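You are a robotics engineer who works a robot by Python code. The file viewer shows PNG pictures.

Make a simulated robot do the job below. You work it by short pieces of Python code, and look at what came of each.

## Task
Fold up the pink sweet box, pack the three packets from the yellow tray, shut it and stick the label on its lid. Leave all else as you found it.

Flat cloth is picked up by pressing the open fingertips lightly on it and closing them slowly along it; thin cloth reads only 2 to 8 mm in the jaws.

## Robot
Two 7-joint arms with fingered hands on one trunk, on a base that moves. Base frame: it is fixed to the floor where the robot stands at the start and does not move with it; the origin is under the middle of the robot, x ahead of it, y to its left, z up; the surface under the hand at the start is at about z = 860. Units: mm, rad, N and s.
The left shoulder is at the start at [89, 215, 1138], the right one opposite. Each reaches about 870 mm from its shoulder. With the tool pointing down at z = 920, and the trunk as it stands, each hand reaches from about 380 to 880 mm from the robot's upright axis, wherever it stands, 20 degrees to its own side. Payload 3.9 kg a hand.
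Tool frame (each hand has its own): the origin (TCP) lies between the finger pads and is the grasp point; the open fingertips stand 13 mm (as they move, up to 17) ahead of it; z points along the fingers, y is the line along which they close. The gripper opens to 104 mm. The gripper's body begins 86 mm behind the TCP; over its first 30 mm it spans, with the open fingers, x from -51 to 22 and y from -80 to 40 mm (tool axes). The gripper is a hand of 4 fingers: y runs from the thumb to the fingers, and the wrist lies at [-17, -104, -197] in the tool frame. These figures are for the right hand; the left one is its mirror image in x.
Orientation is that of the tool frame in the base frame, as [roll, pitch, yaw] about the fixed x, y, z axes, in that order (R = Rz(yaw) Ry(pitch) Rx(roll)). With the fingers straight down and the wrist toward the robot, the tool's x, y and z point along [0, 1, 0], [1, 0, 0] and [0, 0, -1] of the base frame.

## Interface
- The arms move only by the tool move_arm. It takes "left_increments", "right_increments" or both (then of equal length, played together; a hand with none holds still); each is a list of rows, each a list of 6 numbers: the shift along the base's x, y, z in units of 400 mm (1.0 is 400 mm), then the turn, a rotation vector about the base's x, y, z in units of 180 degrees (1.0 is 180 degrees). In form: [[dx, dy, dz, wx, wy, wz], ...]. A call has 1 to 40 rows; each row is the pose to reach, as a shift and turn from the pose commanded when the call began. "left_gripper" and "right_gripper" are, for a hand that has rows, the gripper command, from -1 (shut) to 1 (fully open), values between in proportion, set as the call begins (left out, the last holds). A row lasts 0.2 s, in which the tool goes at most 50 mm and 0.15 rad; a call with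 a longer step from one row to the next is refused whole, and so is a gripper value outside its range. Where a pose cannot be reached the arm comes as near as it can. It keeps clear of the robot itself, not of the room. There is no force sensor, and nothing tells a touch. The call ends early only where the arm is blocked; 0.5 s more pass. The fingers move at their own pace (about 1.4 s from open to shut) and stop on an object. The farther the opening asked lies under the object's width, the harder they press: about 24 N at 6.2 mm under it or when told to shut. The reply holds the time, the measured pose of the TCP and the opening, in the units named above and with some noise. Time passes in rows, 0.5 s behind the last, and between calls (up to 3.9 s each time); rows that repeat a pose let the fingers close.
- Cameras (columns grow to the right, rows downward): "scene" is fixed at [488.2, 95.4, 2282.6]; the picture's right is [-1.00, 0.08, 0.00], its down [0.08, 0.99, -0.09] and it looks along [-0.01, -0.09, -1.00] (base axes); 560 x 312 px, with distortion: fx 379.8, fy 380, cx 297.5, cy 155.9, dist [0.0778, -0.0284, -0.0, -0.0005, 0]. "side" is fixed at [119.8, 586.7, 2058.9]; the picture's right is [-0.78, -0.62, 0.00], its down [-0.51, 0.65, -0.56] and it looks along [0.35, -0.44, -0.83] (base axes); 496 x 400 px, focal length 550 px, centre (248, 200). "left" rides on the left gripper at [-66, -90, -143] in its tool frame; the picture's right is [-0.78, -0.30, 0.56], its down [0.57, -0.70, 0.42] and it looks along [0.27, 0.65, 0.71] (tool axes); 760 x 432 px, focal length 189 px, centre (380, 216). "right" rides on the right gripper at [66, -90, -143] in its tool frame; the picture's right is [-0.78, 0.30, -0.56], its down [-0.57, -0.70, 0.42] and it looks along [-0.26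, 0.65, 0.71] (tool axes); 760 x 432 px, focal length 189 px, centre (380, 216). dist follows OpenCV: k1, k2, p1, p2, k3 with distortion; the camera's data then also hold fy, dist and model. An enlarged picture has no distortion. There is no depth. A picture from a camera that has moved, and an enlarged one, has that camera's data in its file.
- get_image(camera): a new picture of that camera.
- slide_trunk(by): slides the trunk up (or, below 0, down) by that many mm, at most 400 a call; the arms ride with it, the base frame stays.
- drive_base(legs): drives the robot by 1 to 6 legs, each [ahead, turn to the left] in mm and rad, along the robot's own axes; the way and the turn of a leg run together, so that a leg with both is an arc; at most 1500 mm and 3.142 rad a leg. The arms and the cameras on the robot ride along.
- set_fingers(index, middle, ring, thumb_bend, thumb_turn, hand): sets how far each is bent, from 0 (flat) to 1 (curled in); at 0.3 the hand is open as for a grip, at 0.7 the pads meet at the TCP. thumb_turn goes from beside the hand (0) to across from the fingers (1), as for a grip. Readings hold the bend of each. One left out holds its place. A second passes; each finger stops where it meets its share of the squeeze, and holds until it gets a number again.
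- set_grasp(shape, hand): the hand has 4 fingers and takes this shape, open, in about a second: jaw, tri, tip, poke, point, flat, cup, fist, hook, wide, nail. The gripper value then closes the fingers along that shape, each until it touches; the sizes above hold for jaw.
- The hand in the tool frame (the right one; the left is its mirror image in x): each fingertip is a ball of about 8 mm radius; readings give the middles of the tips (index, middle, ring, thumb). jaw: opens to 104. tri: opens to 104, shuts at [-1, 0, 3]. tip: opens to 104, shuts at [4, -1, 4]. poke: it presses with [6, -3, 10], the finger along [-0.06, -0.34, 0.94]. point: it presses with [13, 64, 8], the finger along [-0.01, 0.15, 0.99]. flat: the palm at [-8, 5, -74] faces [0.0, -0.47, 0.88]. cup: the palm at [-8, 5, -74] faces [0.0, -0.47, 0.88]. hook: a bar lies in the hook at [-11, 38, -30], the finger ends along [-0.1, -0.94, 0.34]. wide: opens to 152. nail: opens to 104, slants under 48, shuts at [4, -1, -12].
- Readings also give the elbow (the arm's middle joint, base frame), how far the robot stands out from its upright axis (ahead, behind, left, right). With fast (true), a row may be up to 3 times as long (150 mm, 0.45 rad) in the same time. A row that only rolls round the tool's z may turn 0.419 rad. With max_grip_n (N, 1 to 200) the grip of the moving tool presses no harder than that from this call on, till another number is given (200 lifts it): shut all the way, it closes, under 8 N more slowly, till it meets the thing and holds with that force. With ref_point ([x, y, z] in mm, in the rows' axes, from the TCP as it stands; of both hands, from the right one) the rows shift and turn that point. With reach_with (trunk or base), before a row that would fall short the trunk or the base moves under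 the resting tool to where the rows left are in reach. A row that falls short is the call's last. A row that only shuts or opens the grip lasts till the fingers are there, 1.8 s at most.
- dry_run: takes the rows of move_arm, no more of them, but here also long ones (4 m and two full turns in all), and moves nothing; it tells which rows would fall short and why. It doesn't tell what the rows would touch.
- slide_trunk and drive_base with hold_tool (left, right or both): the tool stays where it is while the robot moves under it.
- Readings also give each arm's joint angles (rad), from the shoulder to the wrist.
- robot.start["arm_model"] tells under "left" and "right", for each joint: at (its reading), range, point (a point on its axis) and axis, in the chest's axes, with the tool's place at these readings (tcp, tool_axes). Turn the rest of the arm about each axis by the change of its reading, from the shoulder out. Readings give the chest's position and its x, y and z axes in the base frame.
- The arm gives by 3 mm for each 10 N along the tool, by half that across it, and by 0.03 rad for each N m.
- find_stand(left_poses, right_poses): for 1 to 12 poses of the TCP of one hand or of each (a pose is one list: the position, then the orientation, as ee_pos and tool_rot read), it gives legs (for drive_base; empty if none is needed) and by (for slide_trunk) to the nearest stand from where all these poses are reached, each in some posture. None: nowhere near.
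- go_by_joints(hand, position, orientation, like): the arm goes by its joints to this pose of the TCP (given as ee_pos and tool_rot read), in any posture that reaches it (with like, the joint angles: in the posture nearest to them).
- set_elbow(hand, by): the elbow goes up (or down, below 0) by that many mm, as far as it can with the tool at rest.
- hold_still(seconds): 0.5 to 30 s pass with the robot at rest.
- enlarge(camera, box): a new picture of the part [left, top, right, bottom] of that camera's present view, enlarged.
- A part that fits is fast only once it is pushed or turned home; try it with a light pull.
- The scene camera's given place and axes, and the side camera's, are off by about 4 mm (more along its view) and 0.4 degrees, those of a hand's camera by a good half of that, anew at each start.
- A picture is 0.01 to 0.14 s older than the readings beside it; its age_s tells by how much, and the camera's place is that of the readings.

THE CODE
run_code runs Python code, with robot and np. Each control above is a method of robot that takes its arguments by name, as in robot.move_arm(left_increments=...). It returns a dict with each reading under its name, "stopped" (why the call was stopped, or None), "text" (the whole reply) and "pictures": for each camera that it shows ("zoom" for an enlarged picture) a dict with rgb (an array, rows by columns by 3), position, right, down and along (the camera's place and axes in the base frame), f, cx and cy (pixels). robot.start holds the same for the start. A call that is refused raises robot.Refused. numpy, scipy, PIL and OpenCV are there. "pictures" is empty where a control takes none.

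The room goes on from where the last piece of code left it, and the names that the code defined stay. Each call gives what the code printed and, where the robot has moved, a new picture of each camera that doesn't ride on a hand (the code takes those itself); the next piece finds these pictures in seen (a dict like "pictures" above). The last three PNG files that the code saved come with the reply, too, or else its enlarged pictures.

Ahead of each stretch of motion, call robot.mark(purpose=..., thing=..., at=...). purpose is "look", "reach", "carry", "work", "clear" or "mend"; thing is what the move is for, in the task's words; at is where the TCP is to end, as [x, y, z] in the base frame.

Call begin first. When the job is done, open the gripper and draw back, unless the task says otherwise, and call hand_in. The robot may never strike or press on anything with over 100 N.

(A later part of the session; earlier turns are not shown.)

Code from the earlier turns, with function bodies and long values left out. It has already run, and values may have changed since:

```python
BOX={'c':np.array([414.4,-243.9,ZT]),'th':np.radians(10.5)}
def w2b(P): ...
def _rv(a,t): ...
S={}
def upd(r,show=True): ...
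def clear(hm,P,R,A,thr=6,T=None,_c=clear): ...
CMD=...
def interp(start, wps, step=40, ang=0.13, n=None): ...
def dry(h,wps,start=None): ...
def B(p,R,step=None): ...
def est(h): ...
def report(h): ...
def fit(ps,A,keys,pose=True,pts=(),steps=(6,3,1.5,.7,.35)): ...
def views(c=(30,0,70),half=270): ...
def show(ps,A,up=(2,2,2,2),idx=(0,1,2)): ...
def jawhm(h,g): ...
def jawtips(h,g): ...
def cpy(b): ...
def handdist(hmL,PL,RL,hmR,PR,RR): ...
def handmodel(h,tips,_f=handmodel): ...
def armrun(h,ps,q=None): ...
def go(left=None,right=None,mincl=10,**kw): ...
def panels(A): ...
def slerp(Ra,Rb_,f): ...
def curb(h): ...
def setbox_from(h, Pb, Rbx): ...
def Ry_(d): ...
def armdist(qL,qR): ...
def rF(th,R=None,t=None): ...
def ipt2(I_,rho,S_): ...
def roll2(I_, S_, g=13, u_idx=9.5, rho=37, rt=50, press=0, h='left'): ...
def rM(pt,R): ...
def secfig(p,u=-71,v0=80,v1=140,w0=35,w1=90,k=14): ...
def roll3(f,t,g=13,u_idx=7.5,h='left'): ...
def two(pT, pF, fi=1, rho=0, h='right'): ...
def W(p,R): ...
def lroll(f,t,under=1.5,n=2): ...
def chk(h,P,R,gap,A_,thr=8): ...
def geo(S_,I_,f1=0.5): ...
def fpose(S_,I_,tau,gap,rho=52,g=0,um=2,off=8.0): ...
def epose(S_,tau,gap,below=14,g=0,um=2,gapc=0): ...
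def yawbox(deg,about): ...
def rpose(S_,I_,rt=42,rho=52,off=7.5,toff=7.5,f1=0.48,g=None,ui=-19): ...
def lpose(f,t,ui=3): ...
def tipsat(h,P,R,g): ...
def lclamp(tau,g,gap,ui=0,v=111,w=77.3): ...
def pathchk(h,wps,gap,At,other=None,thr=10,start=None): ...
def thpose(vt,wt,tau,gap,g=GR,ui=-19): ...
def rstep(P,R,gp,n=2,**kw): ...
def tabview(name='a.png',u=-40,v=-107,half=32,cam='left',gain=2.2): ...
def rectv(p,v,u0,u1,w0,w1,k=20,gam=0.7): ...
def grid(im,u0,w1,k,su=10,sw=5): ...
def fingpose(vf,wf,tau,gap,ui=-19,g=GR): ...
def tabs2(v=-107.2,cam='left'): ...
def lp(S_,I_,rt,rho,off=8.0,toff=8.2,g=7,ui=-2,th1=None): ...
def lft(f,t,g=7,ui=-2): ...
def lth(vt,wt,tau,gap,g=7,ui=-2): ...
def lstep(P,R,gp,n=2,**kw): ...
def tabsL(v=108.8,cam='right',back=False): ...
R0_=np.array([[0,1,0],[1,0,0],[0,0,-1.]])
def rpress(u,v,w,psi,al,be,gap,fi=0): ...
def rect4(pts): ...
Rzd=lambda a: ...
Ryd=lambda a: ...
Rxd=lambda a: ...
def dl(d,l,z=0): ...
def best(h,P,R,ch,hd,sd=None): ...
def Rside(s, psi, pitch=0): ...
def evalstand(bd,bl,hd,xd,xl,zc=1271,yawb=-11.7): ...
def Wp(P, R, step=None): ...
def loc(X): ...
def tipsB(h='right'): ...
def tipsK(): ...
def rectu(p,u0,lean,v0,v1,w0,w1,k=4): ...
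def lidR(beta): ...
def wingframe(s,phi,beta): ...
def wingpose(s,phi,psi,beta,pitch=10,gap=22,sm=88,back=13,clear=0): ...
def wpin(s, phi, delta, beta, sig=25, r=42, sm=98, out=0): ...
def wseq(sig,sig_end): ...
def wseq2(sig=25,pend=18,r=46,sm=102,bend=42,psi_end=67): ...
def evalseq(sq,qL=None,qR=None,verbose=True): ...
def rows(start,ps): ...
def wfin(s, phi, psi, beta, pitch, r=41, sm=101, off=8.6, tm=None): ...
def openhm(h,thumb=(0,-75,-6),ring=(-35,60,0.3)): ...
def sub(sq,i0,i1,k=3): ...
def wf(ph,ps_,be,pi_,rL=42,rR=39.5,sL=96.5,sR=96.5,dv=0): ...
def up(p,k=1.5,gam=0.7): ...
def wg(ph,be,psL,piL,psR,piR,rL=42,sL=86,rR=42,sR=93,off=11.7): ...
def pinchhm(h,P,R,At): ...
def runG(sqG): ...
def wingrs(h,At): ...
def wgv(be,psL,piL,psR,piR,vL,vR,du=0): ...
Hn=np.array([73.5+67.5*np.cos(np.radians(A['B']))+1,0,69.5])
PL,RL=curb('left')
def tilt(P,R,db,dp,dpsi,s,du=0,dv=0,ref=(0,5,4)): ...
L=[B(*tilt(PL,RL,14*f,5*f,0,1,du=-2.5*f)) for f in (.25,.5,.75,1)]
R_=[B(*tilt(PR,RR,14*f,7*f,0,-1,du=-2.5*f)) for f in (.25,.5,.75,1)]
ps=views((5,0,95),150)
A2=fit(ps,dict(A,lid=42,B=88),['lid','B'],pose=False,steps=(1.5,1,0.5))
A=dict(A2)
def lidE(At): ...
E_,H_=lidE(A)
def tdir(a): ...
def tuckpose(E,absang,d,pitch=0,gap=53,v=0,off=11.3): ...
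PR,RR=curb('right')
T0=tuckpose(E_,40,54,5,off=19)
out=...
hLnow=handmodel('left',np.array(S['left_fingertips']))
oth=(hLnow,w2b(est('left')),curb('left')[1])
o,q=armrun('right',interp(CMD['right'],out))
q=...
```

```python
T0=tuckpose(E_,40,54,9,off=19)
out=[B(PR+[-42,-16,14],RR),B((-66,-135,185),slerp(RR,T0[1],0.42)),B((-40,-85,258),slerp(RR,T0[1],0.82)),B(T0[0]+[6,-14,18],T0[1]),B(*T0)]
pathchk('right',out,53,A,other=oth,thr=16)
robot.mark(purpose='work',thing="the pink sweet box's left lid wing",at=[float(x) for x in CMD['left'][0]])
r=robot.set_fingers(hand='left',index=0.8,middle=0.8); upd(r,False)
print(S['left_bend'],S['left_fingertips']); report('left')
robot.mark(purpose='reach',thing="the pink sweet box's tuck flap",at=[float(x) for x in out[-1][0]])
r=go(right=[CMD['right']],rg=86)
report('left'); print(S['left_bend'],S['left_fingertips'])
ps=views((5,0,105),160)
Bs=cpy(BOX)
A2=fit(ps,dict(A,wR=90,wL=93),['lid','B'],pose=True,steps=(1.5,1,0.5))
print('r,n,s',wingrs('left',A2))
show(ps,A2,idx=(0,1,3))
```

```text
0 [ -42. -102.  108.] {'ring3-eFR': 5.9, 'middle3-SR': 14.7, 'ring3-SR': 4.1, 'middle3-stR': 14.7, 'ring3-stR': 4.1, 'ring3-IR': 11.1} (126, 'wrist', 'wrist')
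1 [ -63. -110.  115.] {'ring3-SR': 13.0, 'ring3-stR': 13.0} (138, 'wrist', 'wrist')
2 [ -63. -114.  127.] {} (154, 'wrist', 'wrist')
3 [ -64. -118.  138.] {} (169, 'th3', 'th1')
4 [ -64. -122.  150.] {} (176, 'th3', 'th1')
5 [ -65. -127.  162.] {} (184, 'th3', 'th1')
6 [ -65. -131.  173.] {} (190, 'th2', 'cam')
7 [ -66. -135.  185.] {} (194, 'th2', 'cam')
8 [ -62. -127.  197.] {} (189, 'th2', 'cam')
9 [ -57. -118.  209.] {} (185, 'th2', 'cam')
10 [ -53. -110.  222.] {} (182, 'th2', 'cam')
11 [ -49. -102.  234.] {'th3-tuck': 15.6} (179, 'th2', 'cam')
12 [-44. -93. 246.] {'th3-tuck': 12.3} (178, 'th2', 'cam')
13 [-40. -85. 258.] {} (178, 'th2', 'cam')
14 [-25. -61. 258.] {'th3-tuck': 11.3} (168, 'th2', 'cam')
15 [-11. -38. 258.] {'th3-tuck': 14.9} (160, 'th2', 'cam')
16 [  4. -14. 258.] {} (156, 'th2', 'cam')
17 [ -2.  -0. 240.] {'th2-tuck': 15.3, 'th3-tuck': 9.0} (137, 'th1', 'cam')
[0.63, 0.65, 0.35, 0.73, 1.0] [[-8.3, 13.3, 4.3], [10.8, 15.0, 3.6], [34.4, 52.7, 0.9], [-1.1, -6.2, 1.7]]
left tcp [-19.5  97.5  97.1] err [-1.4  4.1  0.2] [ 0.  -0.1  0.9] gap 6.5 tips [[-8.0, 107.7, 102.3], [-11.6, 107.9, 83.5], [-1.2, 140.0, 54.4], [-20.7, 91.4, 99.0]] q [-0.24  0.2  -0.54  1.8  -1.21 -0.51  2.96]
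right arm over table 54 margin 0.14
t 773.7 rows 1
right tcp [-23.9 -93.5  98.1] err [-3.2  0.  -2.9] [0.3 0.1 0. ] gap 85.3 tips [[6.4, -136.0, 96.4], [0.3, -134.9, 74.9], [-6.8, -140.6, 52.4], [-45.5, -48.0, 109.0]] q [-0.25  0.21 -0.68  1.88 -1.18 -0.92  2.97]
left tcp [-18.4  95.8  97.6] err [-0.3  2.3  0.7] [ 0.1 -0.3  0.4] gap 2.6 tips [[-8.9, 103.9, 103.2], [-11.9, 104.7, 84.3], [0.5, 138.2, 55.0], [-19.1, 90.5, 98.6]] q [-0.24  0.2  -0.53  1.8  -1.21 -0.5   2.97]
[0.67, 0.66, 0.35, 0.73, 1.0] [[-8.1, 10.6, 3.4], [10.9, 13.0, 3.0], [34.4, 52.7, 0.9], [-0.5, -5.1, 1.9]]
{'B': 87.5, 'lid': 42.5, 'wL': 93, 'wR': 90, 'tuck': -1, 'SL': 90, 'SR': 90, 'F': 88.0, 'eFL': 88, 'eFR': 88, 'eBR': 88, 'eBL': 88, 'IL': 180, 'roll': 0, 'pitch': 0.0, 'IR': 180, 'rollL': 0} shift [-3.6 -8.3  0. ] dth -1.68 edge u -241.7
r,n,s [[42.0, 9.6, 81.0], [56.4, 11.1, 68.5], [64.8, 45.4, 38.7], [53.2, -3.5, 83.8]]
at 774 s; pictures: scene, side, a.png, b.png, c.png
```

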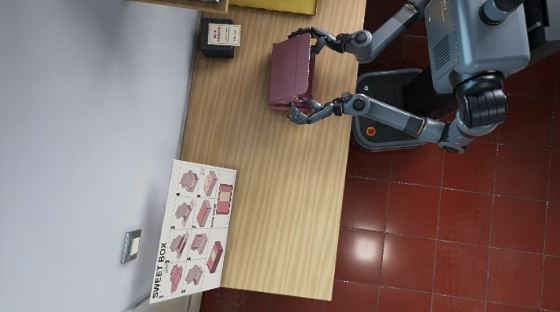

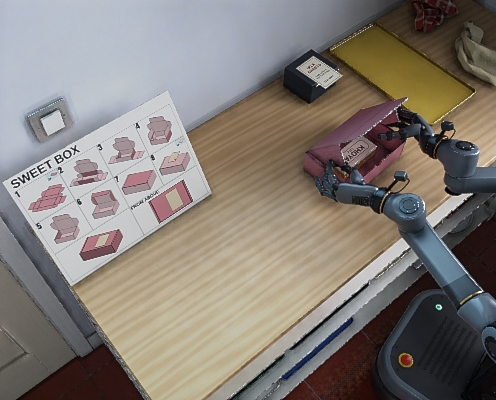

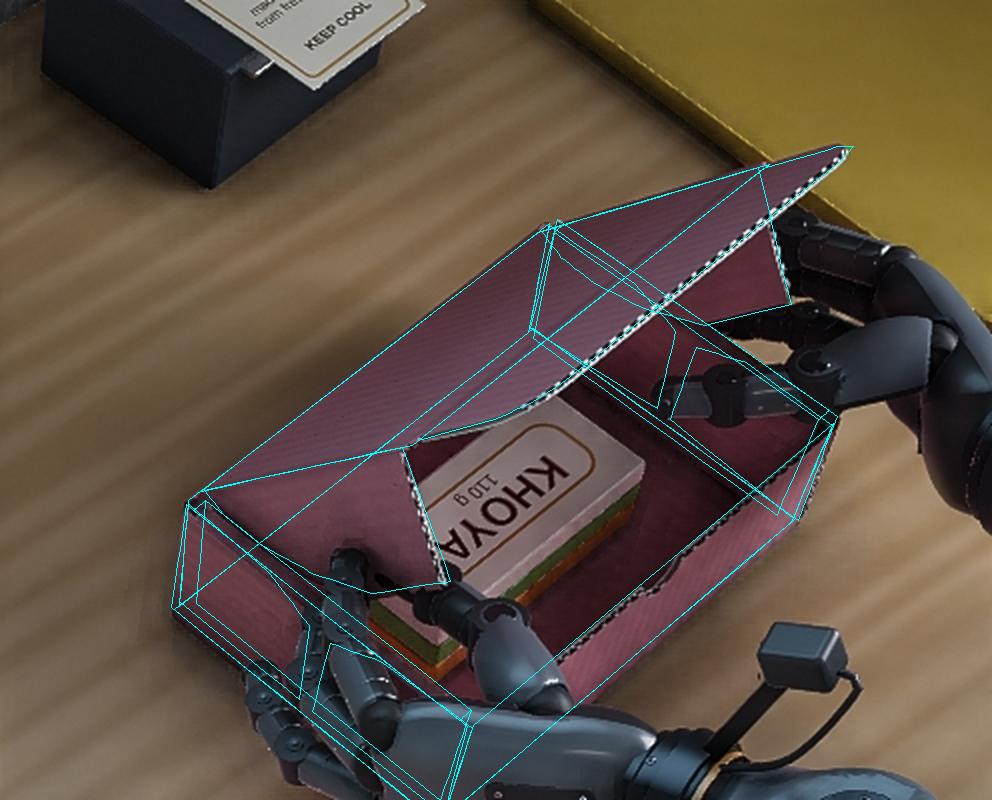

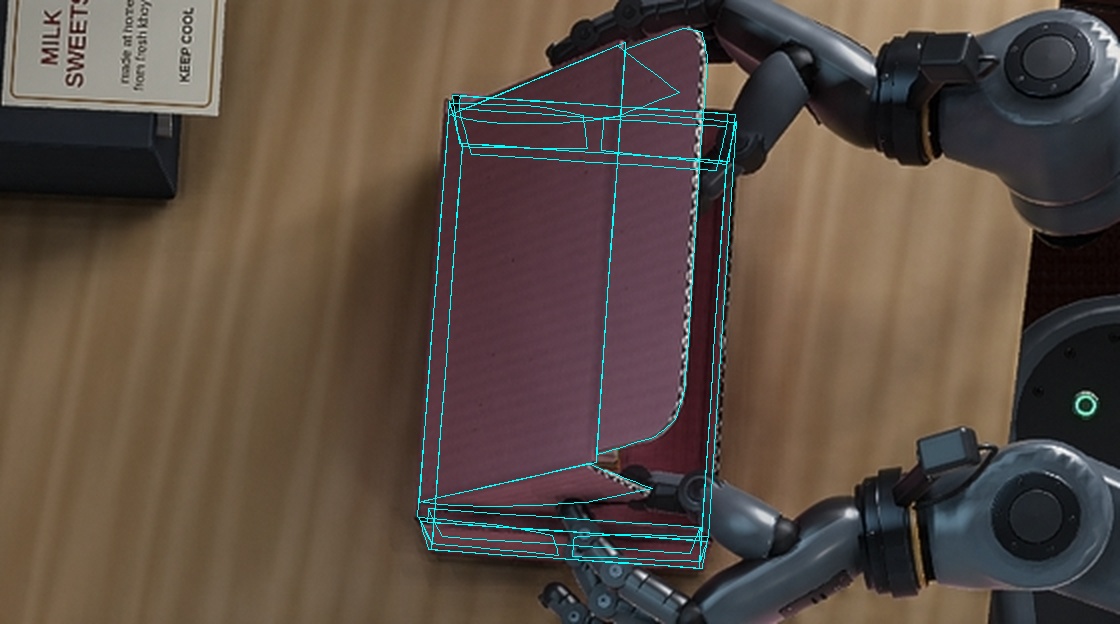

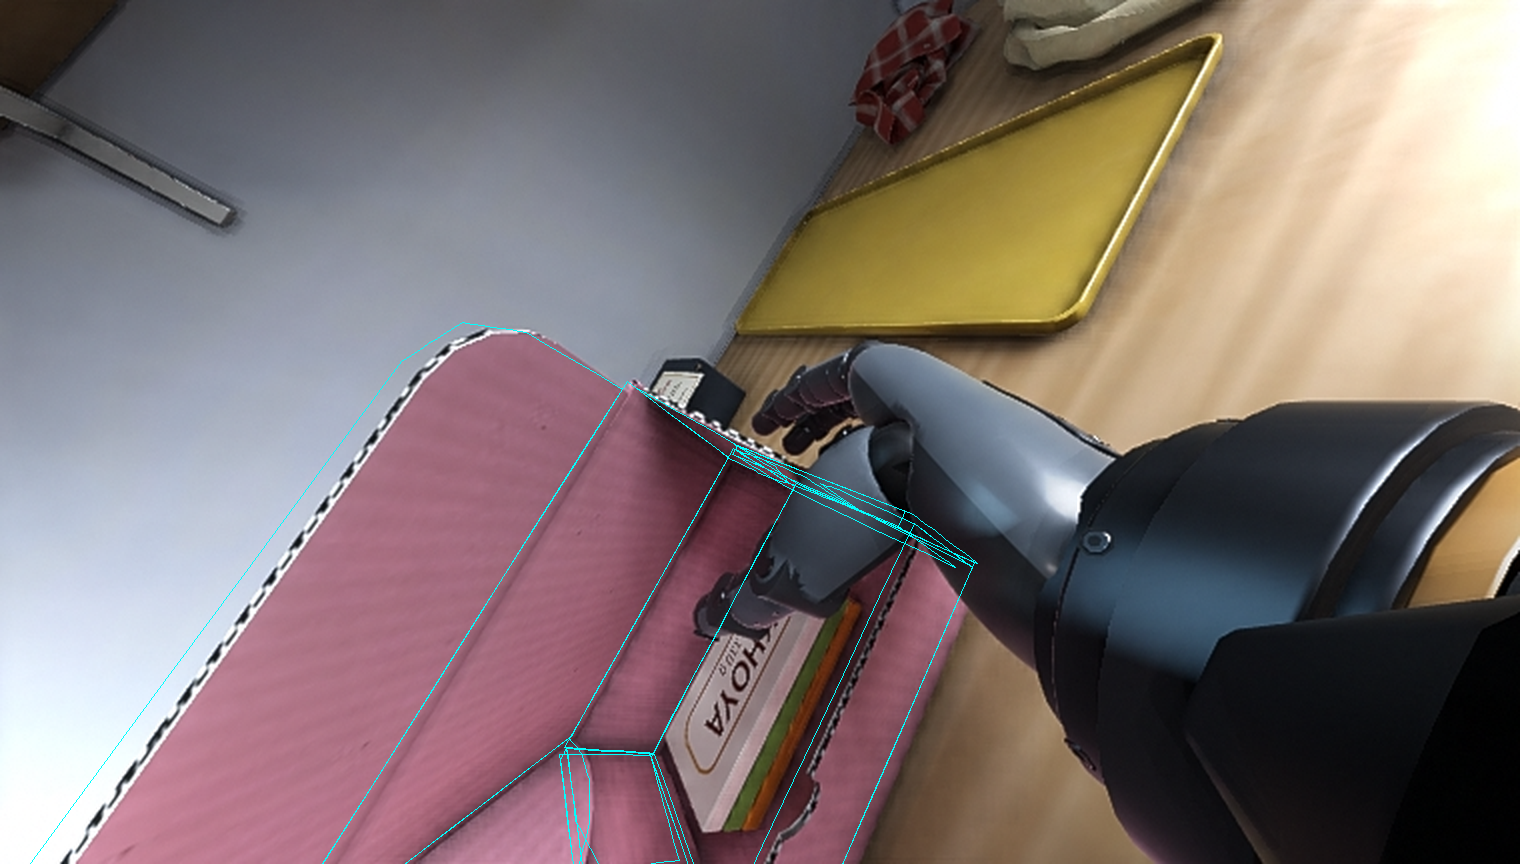

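```python
A=dict(A2,wR=88,wL=88)
E_,H_=lidE(A); PR,RR=curb('right')
T0=tuckpose(E_,40,54,9,off=19)
out=[B(PR+[-38,-24,18],RR),B((-68,-140,190),slerp(RR,T0[1],0.42)),B((-42,-90,262),slerp(RR,T0[1],0.82)),B(T0[0]+[6,-14,20],T0[1]),B(*T0)]
oth=(handmodel('left',np.array(S['left_fingertips'])),w2b(est('left')),curb('left')[1])
pathchk('right',out[:1],70,A,other=oth,thr=16); pathchk('right',out,53,A,other=oth,thr=12)
robot.mark(purpose='reach',thing="the pink sweet box's tuck flap",at=[float(x) for x in out[-1][0]])
r=go(right=out,rg=53)
report('left')
ps=views((0,0,130),170)
Bs=cpy(BOX)
A2=fit(ps,A,['lid','B'],pose=True,steps=(1.5,1,0.5))
print('r,n,s',wingrs('left',A2))
show(ps,A2,idx=(0,2,3))
```

```text
0 [-34. -98. 110.] {'ring3-eFR': 9.2, 'middle3-wR': 15.5, 'ring3-SR': 7.1, 'ring3-stR': 7.2, 'ring3-IR': 14.1} (129, 'wrist', 'wrist')
1 [ -53. -110.  119.] {} (144, 'wrist', 'wrist')
0 [-34. -98. 110.] {'ring3-eFR': 3.3, 'index3-wR': 10.7, 'middle3-wR': 8.2, 'ring3-SR': 0.1, 'ring3-stR': 0.1, 'ring3-IR': 7.0} (129, 'wrist', 'wrist')
1 [ -53. -110.  119.] {} (144, 'wrist', 'wrist')
2 [ -55. -115.  131.] {} (162, 'wrist', 'wrist')
3 [ -58. -120.  143.] {} (177, 'th3', 'th1')
4 [ -60. -125.  155.] {} (185, 'th3', 'th1')
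5 [ -63. -130.  166.] {} (191, 'th2', 'cam')
6 [ -65. -135.  178.] {} (196, 'th2', 'cam')
7 [ -68. -140.  190.] {} (201, 'th2', 'cam')
8 [ -64. -132.  202.] {} (196, 'th2', 'cam')
9 [ -59. -123.  214.] {} (192, 'th2', 'cam')
10 [ -55. -115.  226.] {} (188, 'th2', 'cam')
11 [ -51. -107.  238.] {} (186, 'th2', 'cam')
12 [-46. -98. 250.] {} (185, 'th2', 'cam')
13 [-42. -90. 262.] {} (184, 'th3', 'cam')
14 [-27. -65. 261.] {} (172, 'th2', 'cam')
15 [-11. -39. 261.] {} (163, 'th2', 'cam')
16 [  4. -14. 260.] {} (158, 'th2', 'cam')
17 [ -2.   0. 240.] {'th3-tuck': 9.0} (138, 'th1', 'cam')
right arm over table 63 margin 0.03
t 777.7 rows 18
right tcp [ -5.4   0.9 238.1] err [-3.4  0.9 -2.2] [-0.1 -0.1 -0. ] gap 52.6 tips [[28.5, 10.8, 239.6], [29.3, -10.3, 239.3], [28.9, -32.3, 243.6], [-39.7, 0.5, 229.6]] q [ 0.69  0.26 -0.75  2.02 -0.04 -1.91  1.05]
left tcp [-17.9 103.9  96.9] err [-0.4  2.6  0. ] [ 0.2 -0.3  0.5] gap 1.7 tips [[-8.1, 112.0, 102.4], [-11.7, 113.0, 83.7], [-0.4, 146.9, 54.4], [-18.8, 97.6, 99.0]] q [-0.24  0.2  -0.53  1.79 -1.21 -0.5   2.97]
{'B': 86.5, 'lid': 43.5, 'wL': 88, 'wR': 88, 'tuck': -1, 'SL': 90, 'SR': 90, 'F': 88.0, 'eFL': 88, 'eFR': 88, 'eBR': 88, 'eBL': 88, 'IL': 180, 'roll': 0, 'pitch': 0.0, 'IR': 180, 'rollL': 0} shift [-1.5  0.   0. ] dth 0.0 edge u -240.2
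r,n,s [[42.5, 5.7, 80.0], [57.2, 6.2, 67.9], [68.6, 39.7, 38.2], [52.4, -9.0, 84.3]]
at 778 s; pictures: scene, side, a.png, b.png, c.png
```

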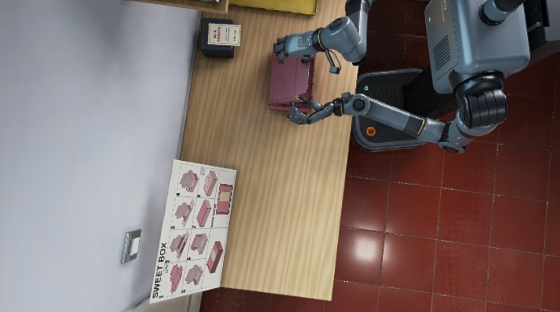

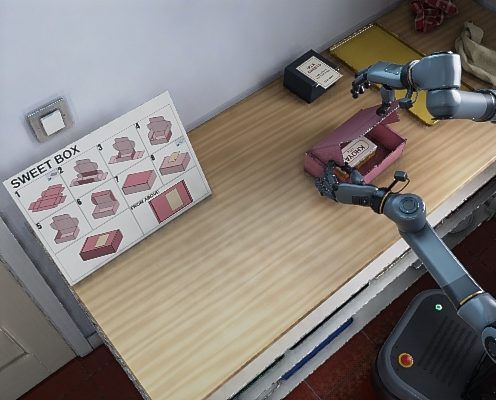

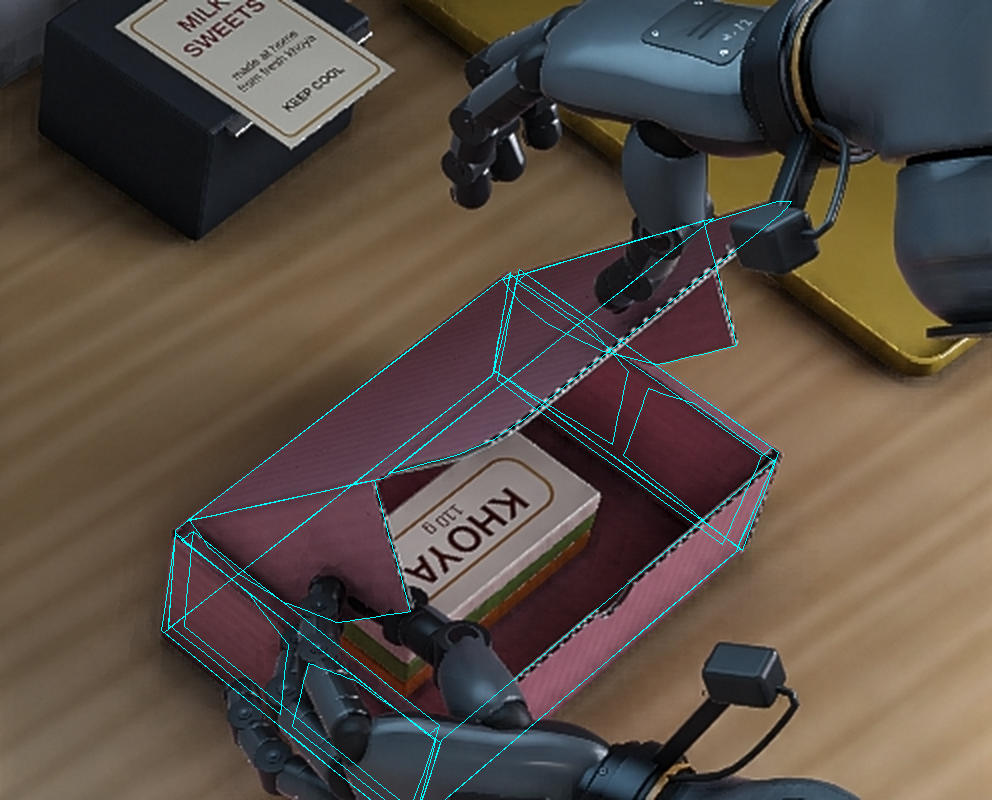

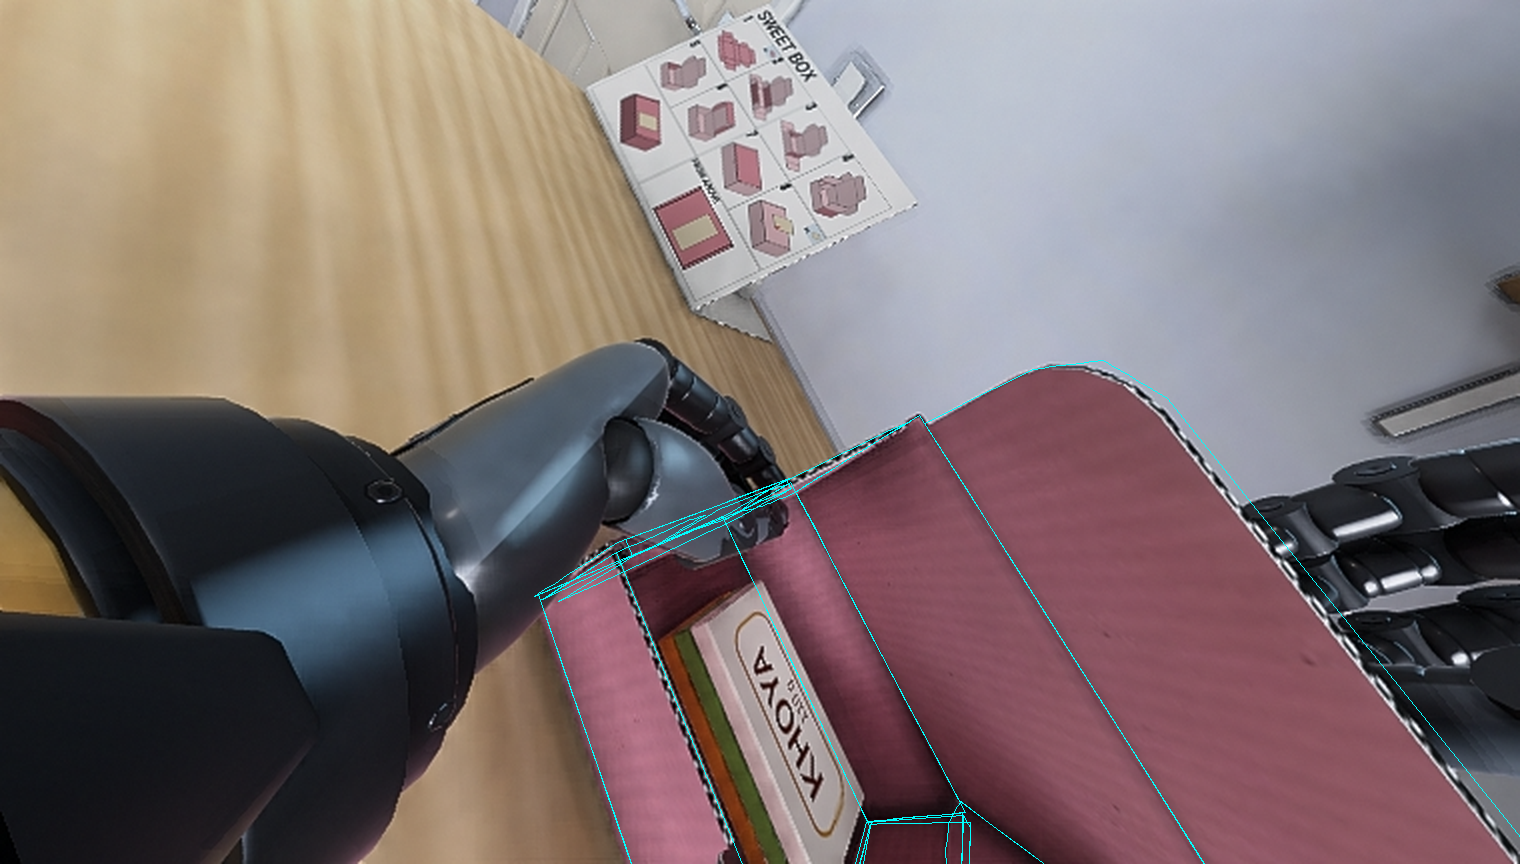

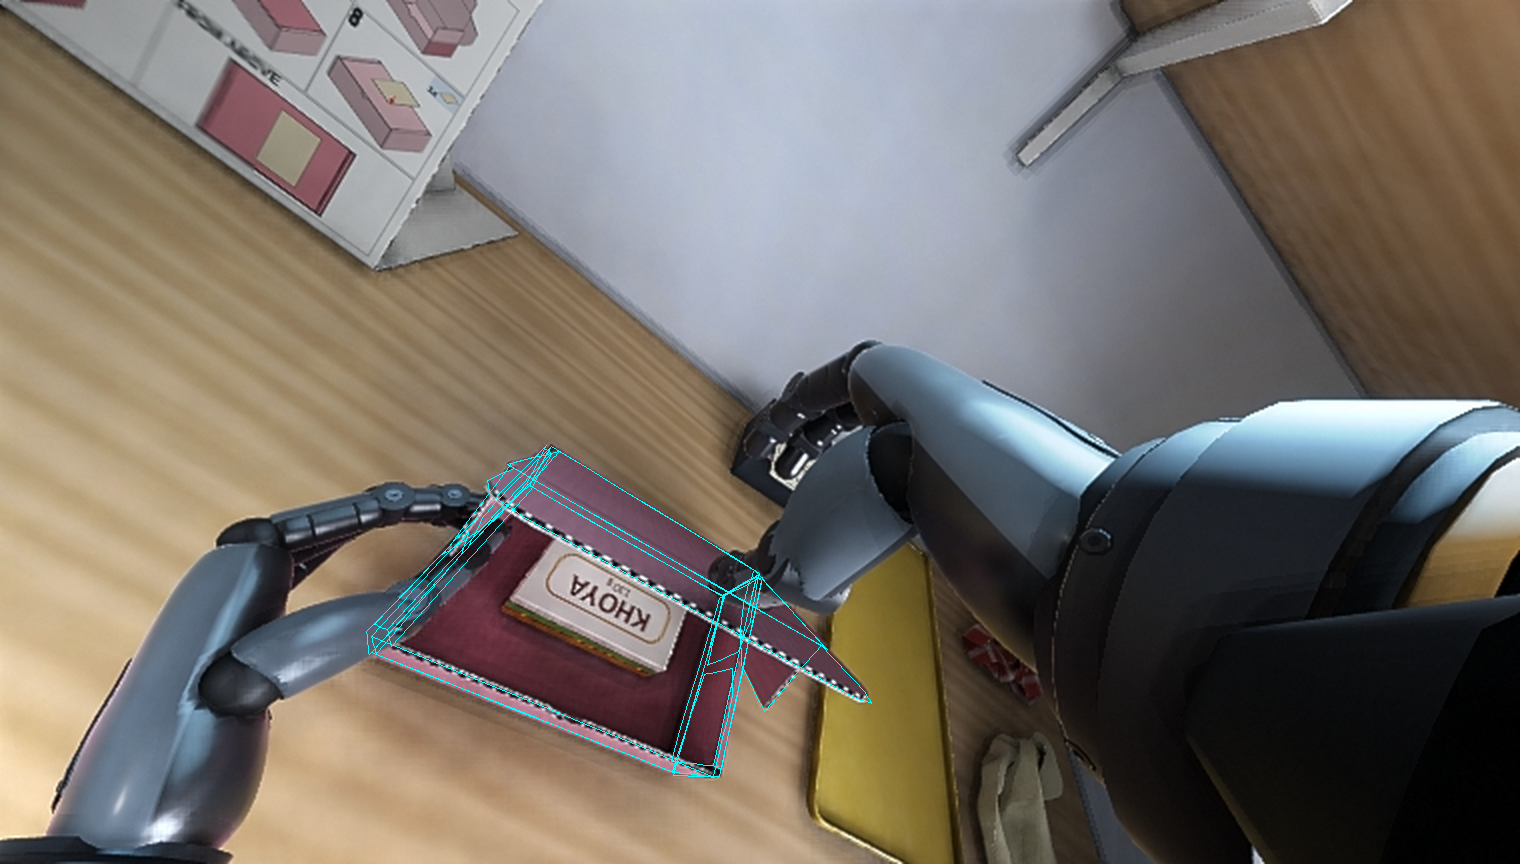

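```python
A=dict(A2); E_,H_=lidE(A); print(E_)
cR=np.array([3.,-0.8,1.5])
def TP_(ab,d,pit,E=None,off=11.3,gap=53):
    P,R=tuckpose(E_ if E is None else E,ab,d,pit,gap=gap,off=off); return B(P+cR,R,50)
w=[TP_(43,54,9),TP_(52,53,9),TP_(62,51.5,8),TP_(72,50,8),TP_(82,48,7),TP_(91,46,6)]
robot.mark(purpose='work',thing="the pink sweet box's tuck flap",at=[float(x) for x in w[-1][0]])
r=go(right=w)
report('left')
ps=views((0,0,120),160)
Bs=cpy(BOX)
A2=fit(ps,dict(A,tuck=35,lid=46),['lid','tuck','B'],pose=False,steps=(6,3,1.5,0.7))
print('r,n,s',wingrs('left',A2))
show(ps,A2,idx=(0,2,3))
```

```text
[-14.94   0.   178.68]
right arm over table 125 margin 0.1
t 779.4 rows 6
right tcp [-24.7  -0.8 199.6] err [-1.2 -0.   2.7] [ 0.2  0.4 -0.2] gap 53.3 tips [[9.3, 8.9, 199.1], [9.9, -12.2, 198.7], [9.7, -34.2, 202.9], [-60.1, -0.6, 193.3]] q [ 0.61  0.27 -0.8   2.04 -0.04 -1.89  1.1 ]
left tcp [-17.1 102.3  95.3] err [-1.1  1.  -1.6] [ 0.1 -0.1  0.3] gap 0.2 tips [[-11.2, 107.8, 100.9], [-12.7, 109.2, 81.8], [0.5, 145.2, 52.7], [-17.9, 95.8, 95.5]] q [-0.24  0.2  -0.54  1.79 -1.22 -0.5   2.98]
{'B': 92.5, 'lid': 41.5, 'wL': 88, 'wR': 88, 'tuck': 20.7, 'SL': 90, 'SR': 90, 'F': 88.0, 'eFL': 88, 'eFR': 88, 'eBR': 88, 'eBL': 88, 'IL': 180, 'roll': 0, 'pitch': 0.0, 'IR': 180, 'rollL': 0} shift [0. 0. 0.] dth 0.0 edge u -240.2
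r,n,s [[36.3, 2.4, 80.4], [50.7, 3.3, 67.7], [62.7, 38.9, 37.6], [44.4, -9.9, 81.1]]
at 779 s; pictures: scene, side, a.png, b.png, c.png
```

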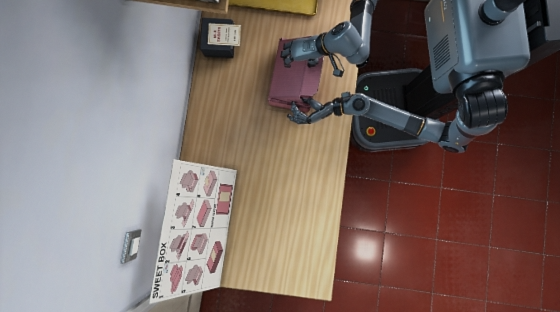

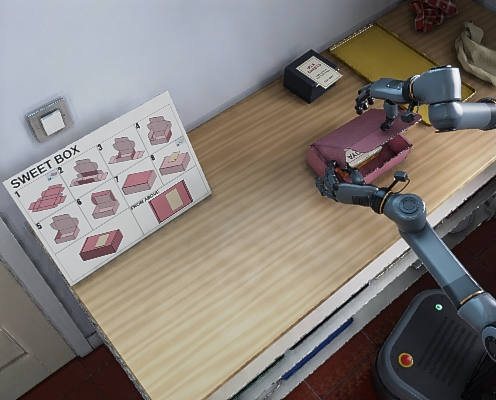

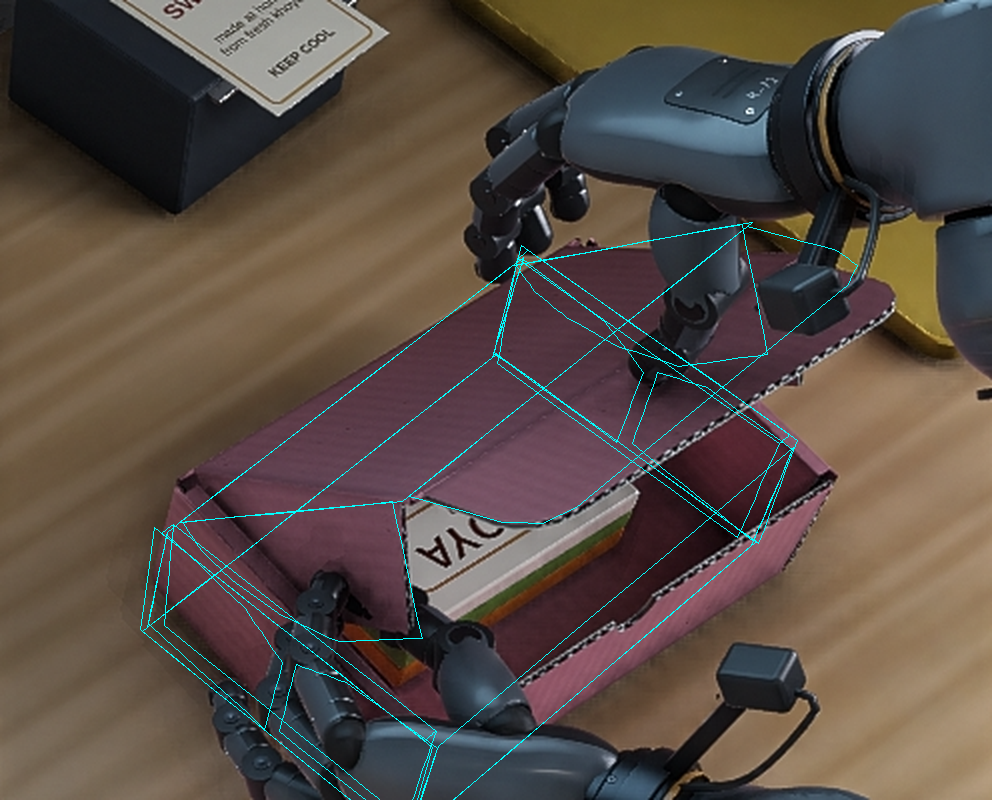

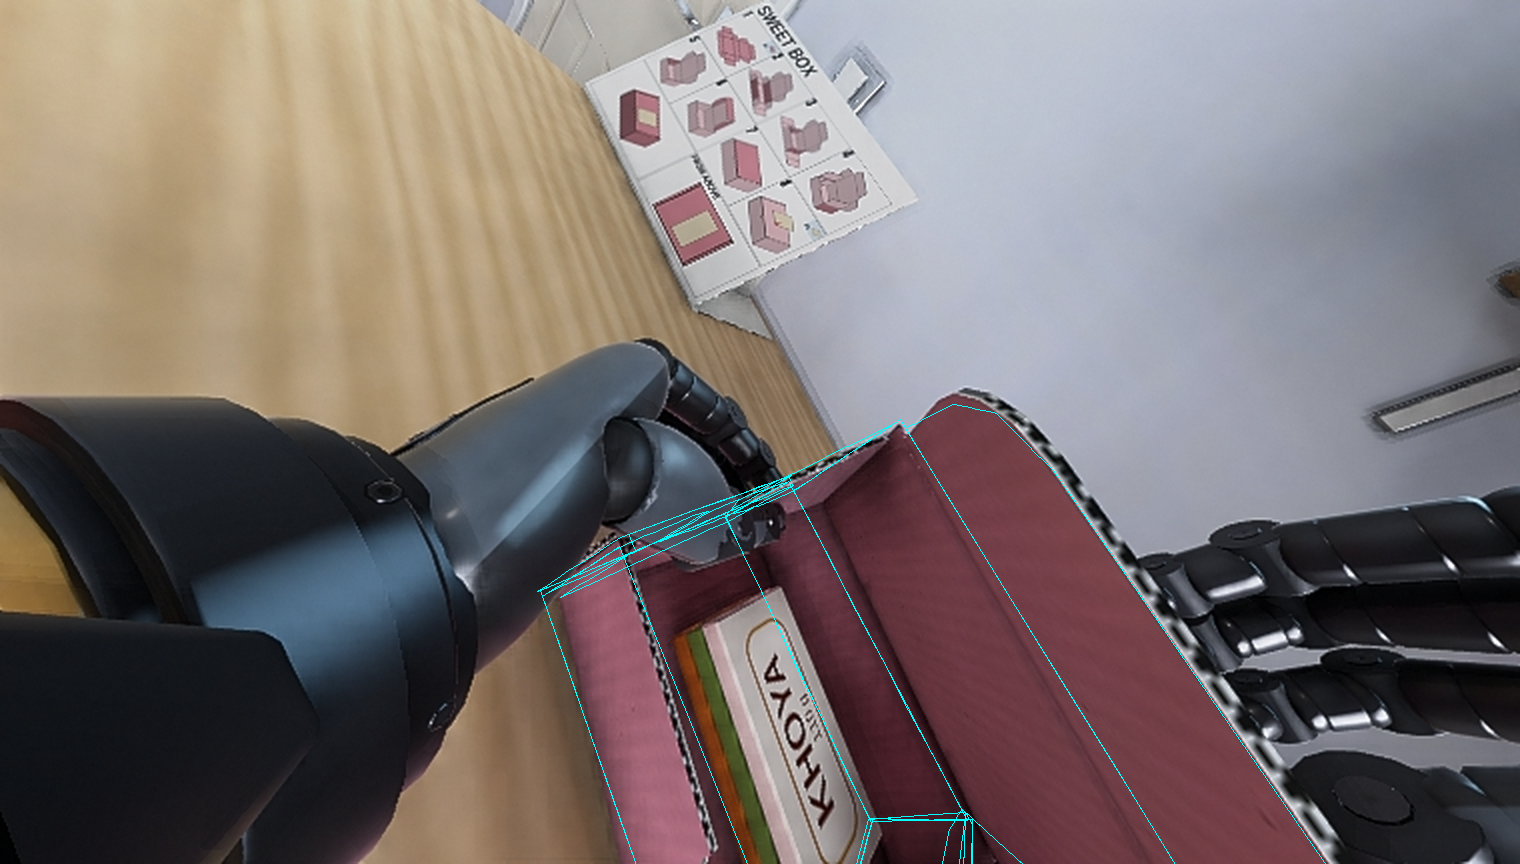

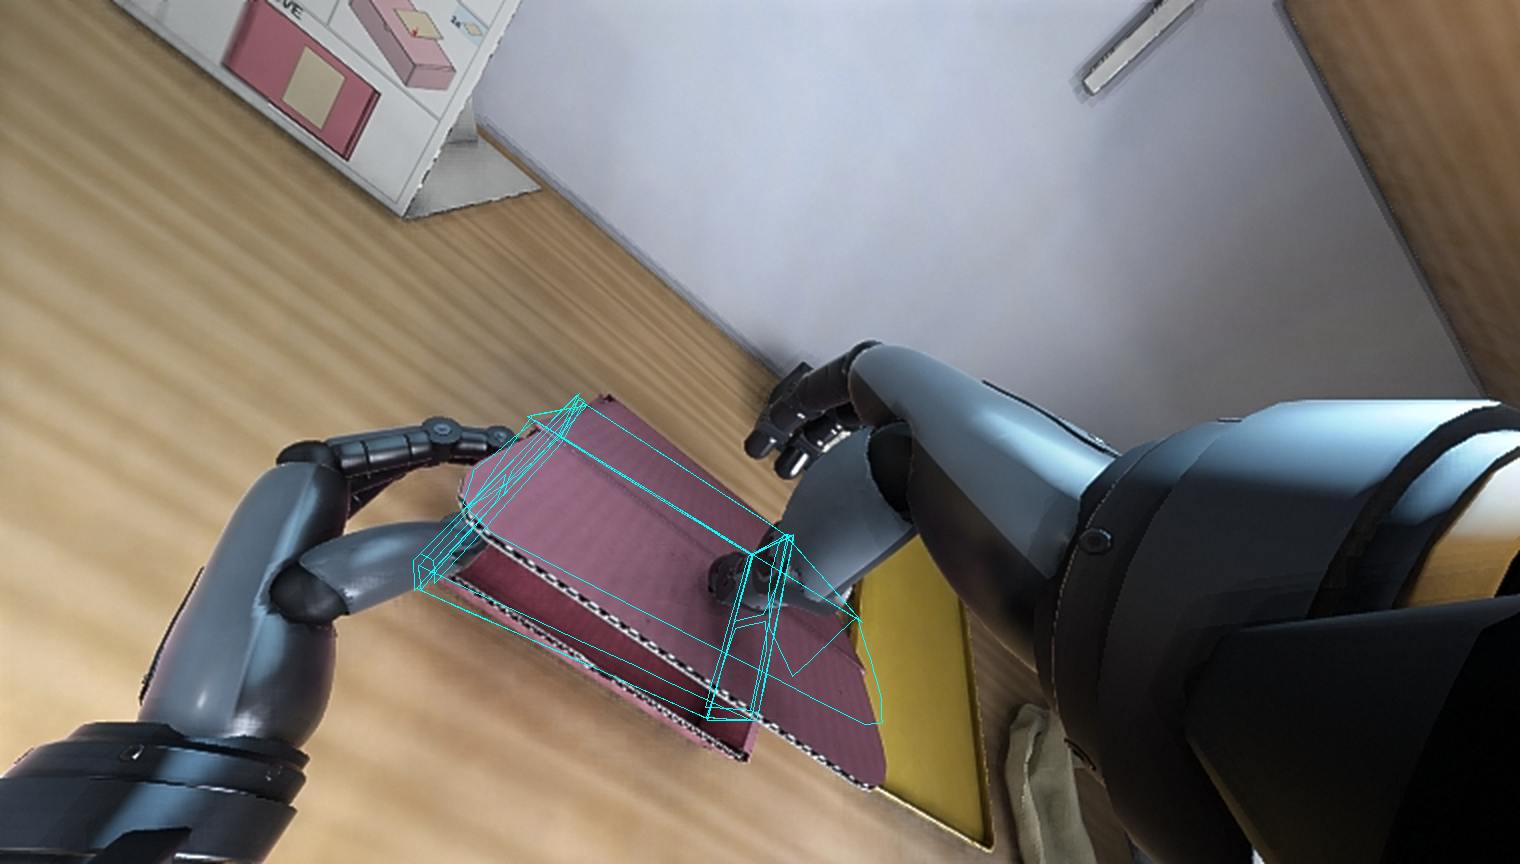

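```python
BOX.update(cpy(Bs)); yawbox(-7,(-18,105,0))
A1=dict(A,tuck=18,lid=44,B=87,pitch=-4)
A2=fit(ps,A1,['pitch','lid','tuck'],pose=True,steps=(6,3,1.5,0.7))
A2=fit(ps,A2,['pitch','lid','tuck','B','roll','rollL'],pose=True,steps=(2,1,0.5))
print('r,n,s',wingrs('left',A2),np.degrees(BOX['th']))
show(ps,A2,idx=(0,1,3))
```

```text
{'B': 87, 'lid': 44.0, 'wL': 88, 'wR': 88, 'tuck': 27.8, 'SL': 90, 'SR': 90, 'F': 88.0, 'eFL': 88, 'eFR': 88, 'eBR': 88, 'eBL': 88, 'IL': 180, 'roll': 0, 'pitch': -4.7, 'IR': 180, 'rollL': 0} shift [ 9.9 -3.8  0. ] dth -0.25 edge u -236.9
{'B': 87.0, 'lid': 44.0, 'wL': 88, 'wR': 88, 'tuck': 27.8, 'SL': 90, 'SR': 90, 'F': 88.0, 'eFL': 88, 'eFR': 88, 'eBR': 88, 'eBL': 88, 'IL': 180, 'roll': 0.0, 'pitch': -4.7, 'IR': 180, 'rollL': 0.0} shift [ 0. -0.  0.] dth 0.0 edge u -236.9
r,n,s [[50.5, 6.4, 81.0], [65.3, 7.1, 68.8], [81.6, 44.0, 42.4], [57.5, -6.6, 80.8]] -15.931658879706124
at 779 s; pictures: a.png, b.png, c.png
```

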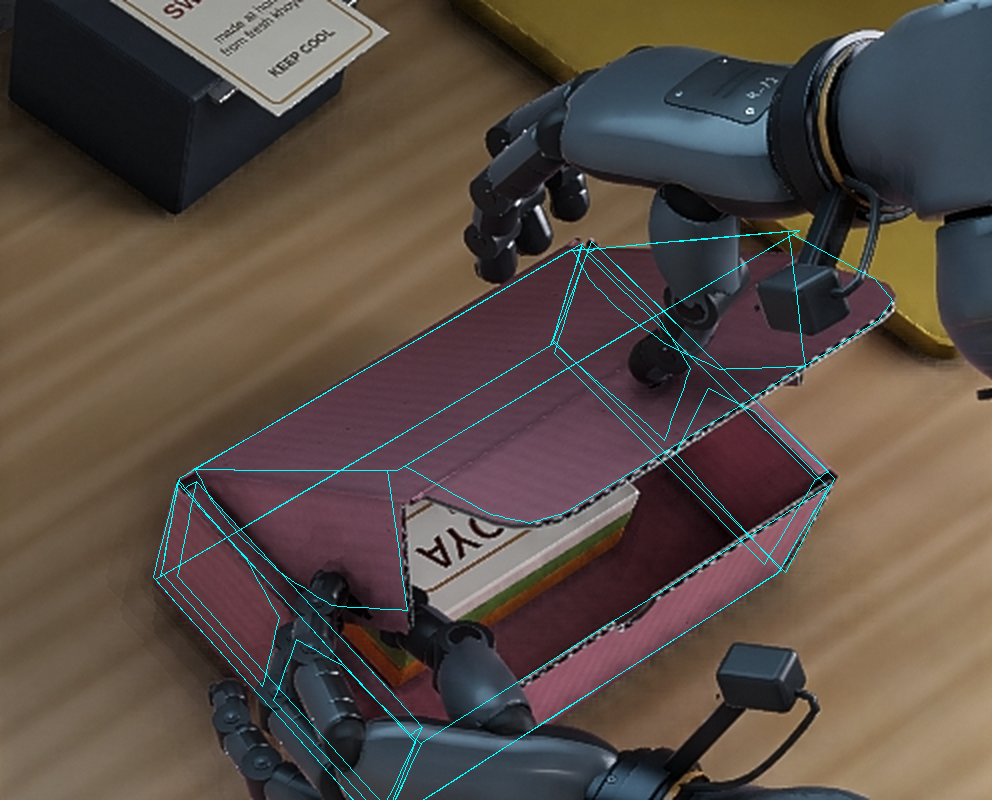

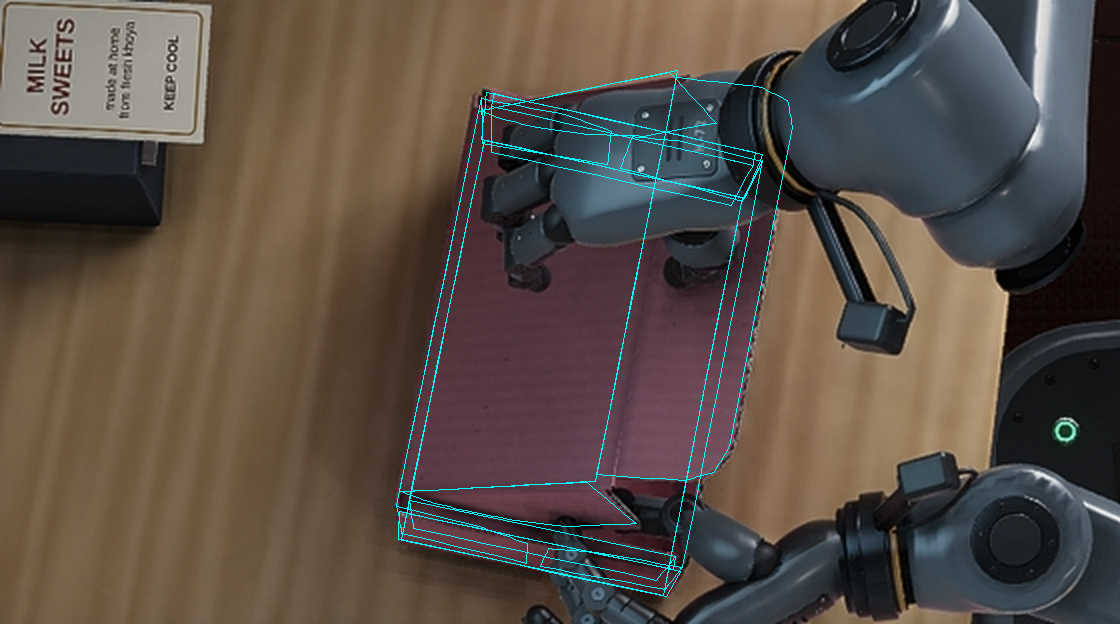

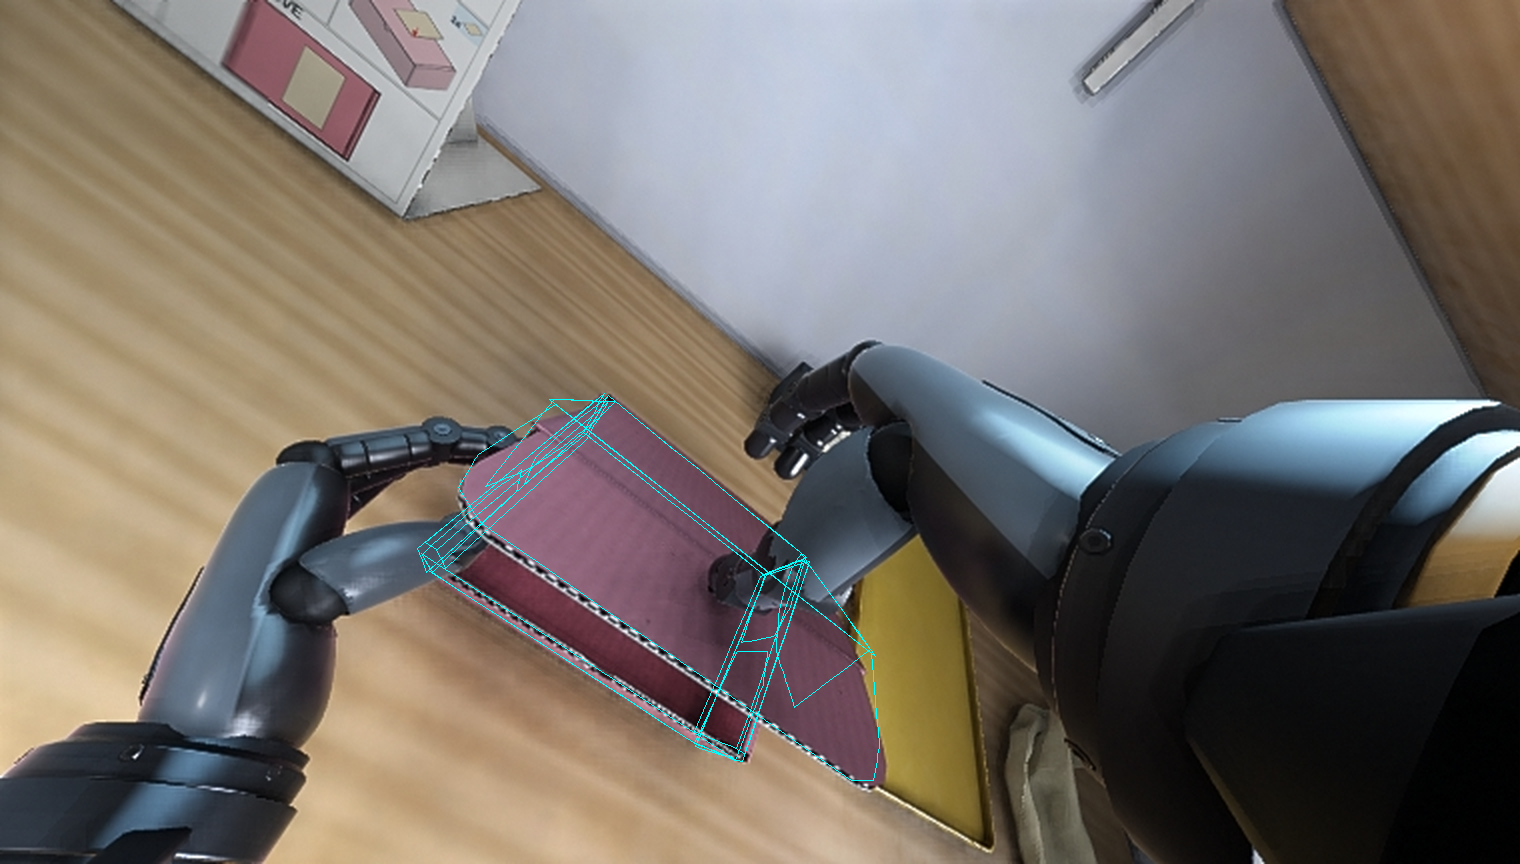

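```python
A1=dict(A2,tuck=12,lid=49.5)
A2=fit(ps,A1,['lid','tuck'],pose=False,steps=(1.5,0.7))
A2=fit(ps,A2,['pitch','lid','tuck','B'],pose=True,steps=(1,0.5))
print('r,n,s',wingrs('left',A2),np.degrees(BOX['th']))
report('right'); report('left')
M,_=panels(A2)['tuck']; Y=(tipsB('right')-M[:3,3])@M[:3,:3]; print('R tips on tuck d,v,n',(Y-[286,0,0]).round(1))
show(ps,A2,idx=(0,2,3))
```

```text
{'B': 87.0, 'lid': 48.0, 'wL': 88, 'wR': 88, 'tuck': 11.2, 'SL': 90, 'SR': 90, 'F': 88.0, 'eFL': 88, 'eFR': 88, 'eBR': 88, 'eBL': 88, 'IL': 180, 'roll': 0.0, 'pitch': -4.7, 'IR': 180, 'rollL': 0.0} shift [0. 0. 0.] dth 0.0 edge u -236.9
{'B': 87.0, 'lid': 48.0, 'wL': 88, 'wR': 88, 'tuck': 11.7, 'SL': 90, 'SR': 90, 'F': 88.0, 'eFL': 88, 'eFR': 88, 'eBR': 88, 'eBL': 88, 'IL': 180, 'roll': 0.0, 'pitch': -4.7, 'IR': 180, 'rollL': 0.0} shift [ 0.6 -0.   0. ] dth 0.25 edge u -237.5
r,n,s [[44.9, 6.7, 84.4], [60.4, 7.4, 73.2], [78.3, 44.1, 47.8], [51.8, -6.2, 84.8]] -15.681658879706122
right tcp [-22.2   3.  199.6] err [-1.2 -0.2  2.7] [ 0.2  0.4 -0.2] gap 53.3 tips [[10.3, 16.8, 199.1], [13.5, -4.1, 198.7], [16.0, -26.0, 202.9], [-57.3, -1.2, 193.3]] q [ 0.61  0.27 -0.8   2.04 -0.04 -1.89  1.1 ]
left tcp [-27.3 106.2  95.3] err [-1.3  0.9 -1.6] [ 0.1 -0.1  0.3] gap 0.2 tips [[-22.1, 112.4, 100.9], [-23.7, 113.6, 81.8], [-15.0, 150.9, 52.7], [-27.3, 99.7, 95.5]] q [-0.24  0.2  -0.54  1.79 -1.22 -0.5   2.98]
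R tips on tuck d,v,n [[-31.7  17.  -45.3]
 [-34.7  -3.9 -46.5]
 [-34.8 -25.8 -51.3]
 [ 24.9  -1.   -7.8]]
at 779 s; pictures: a.png, b.png, c.png
```

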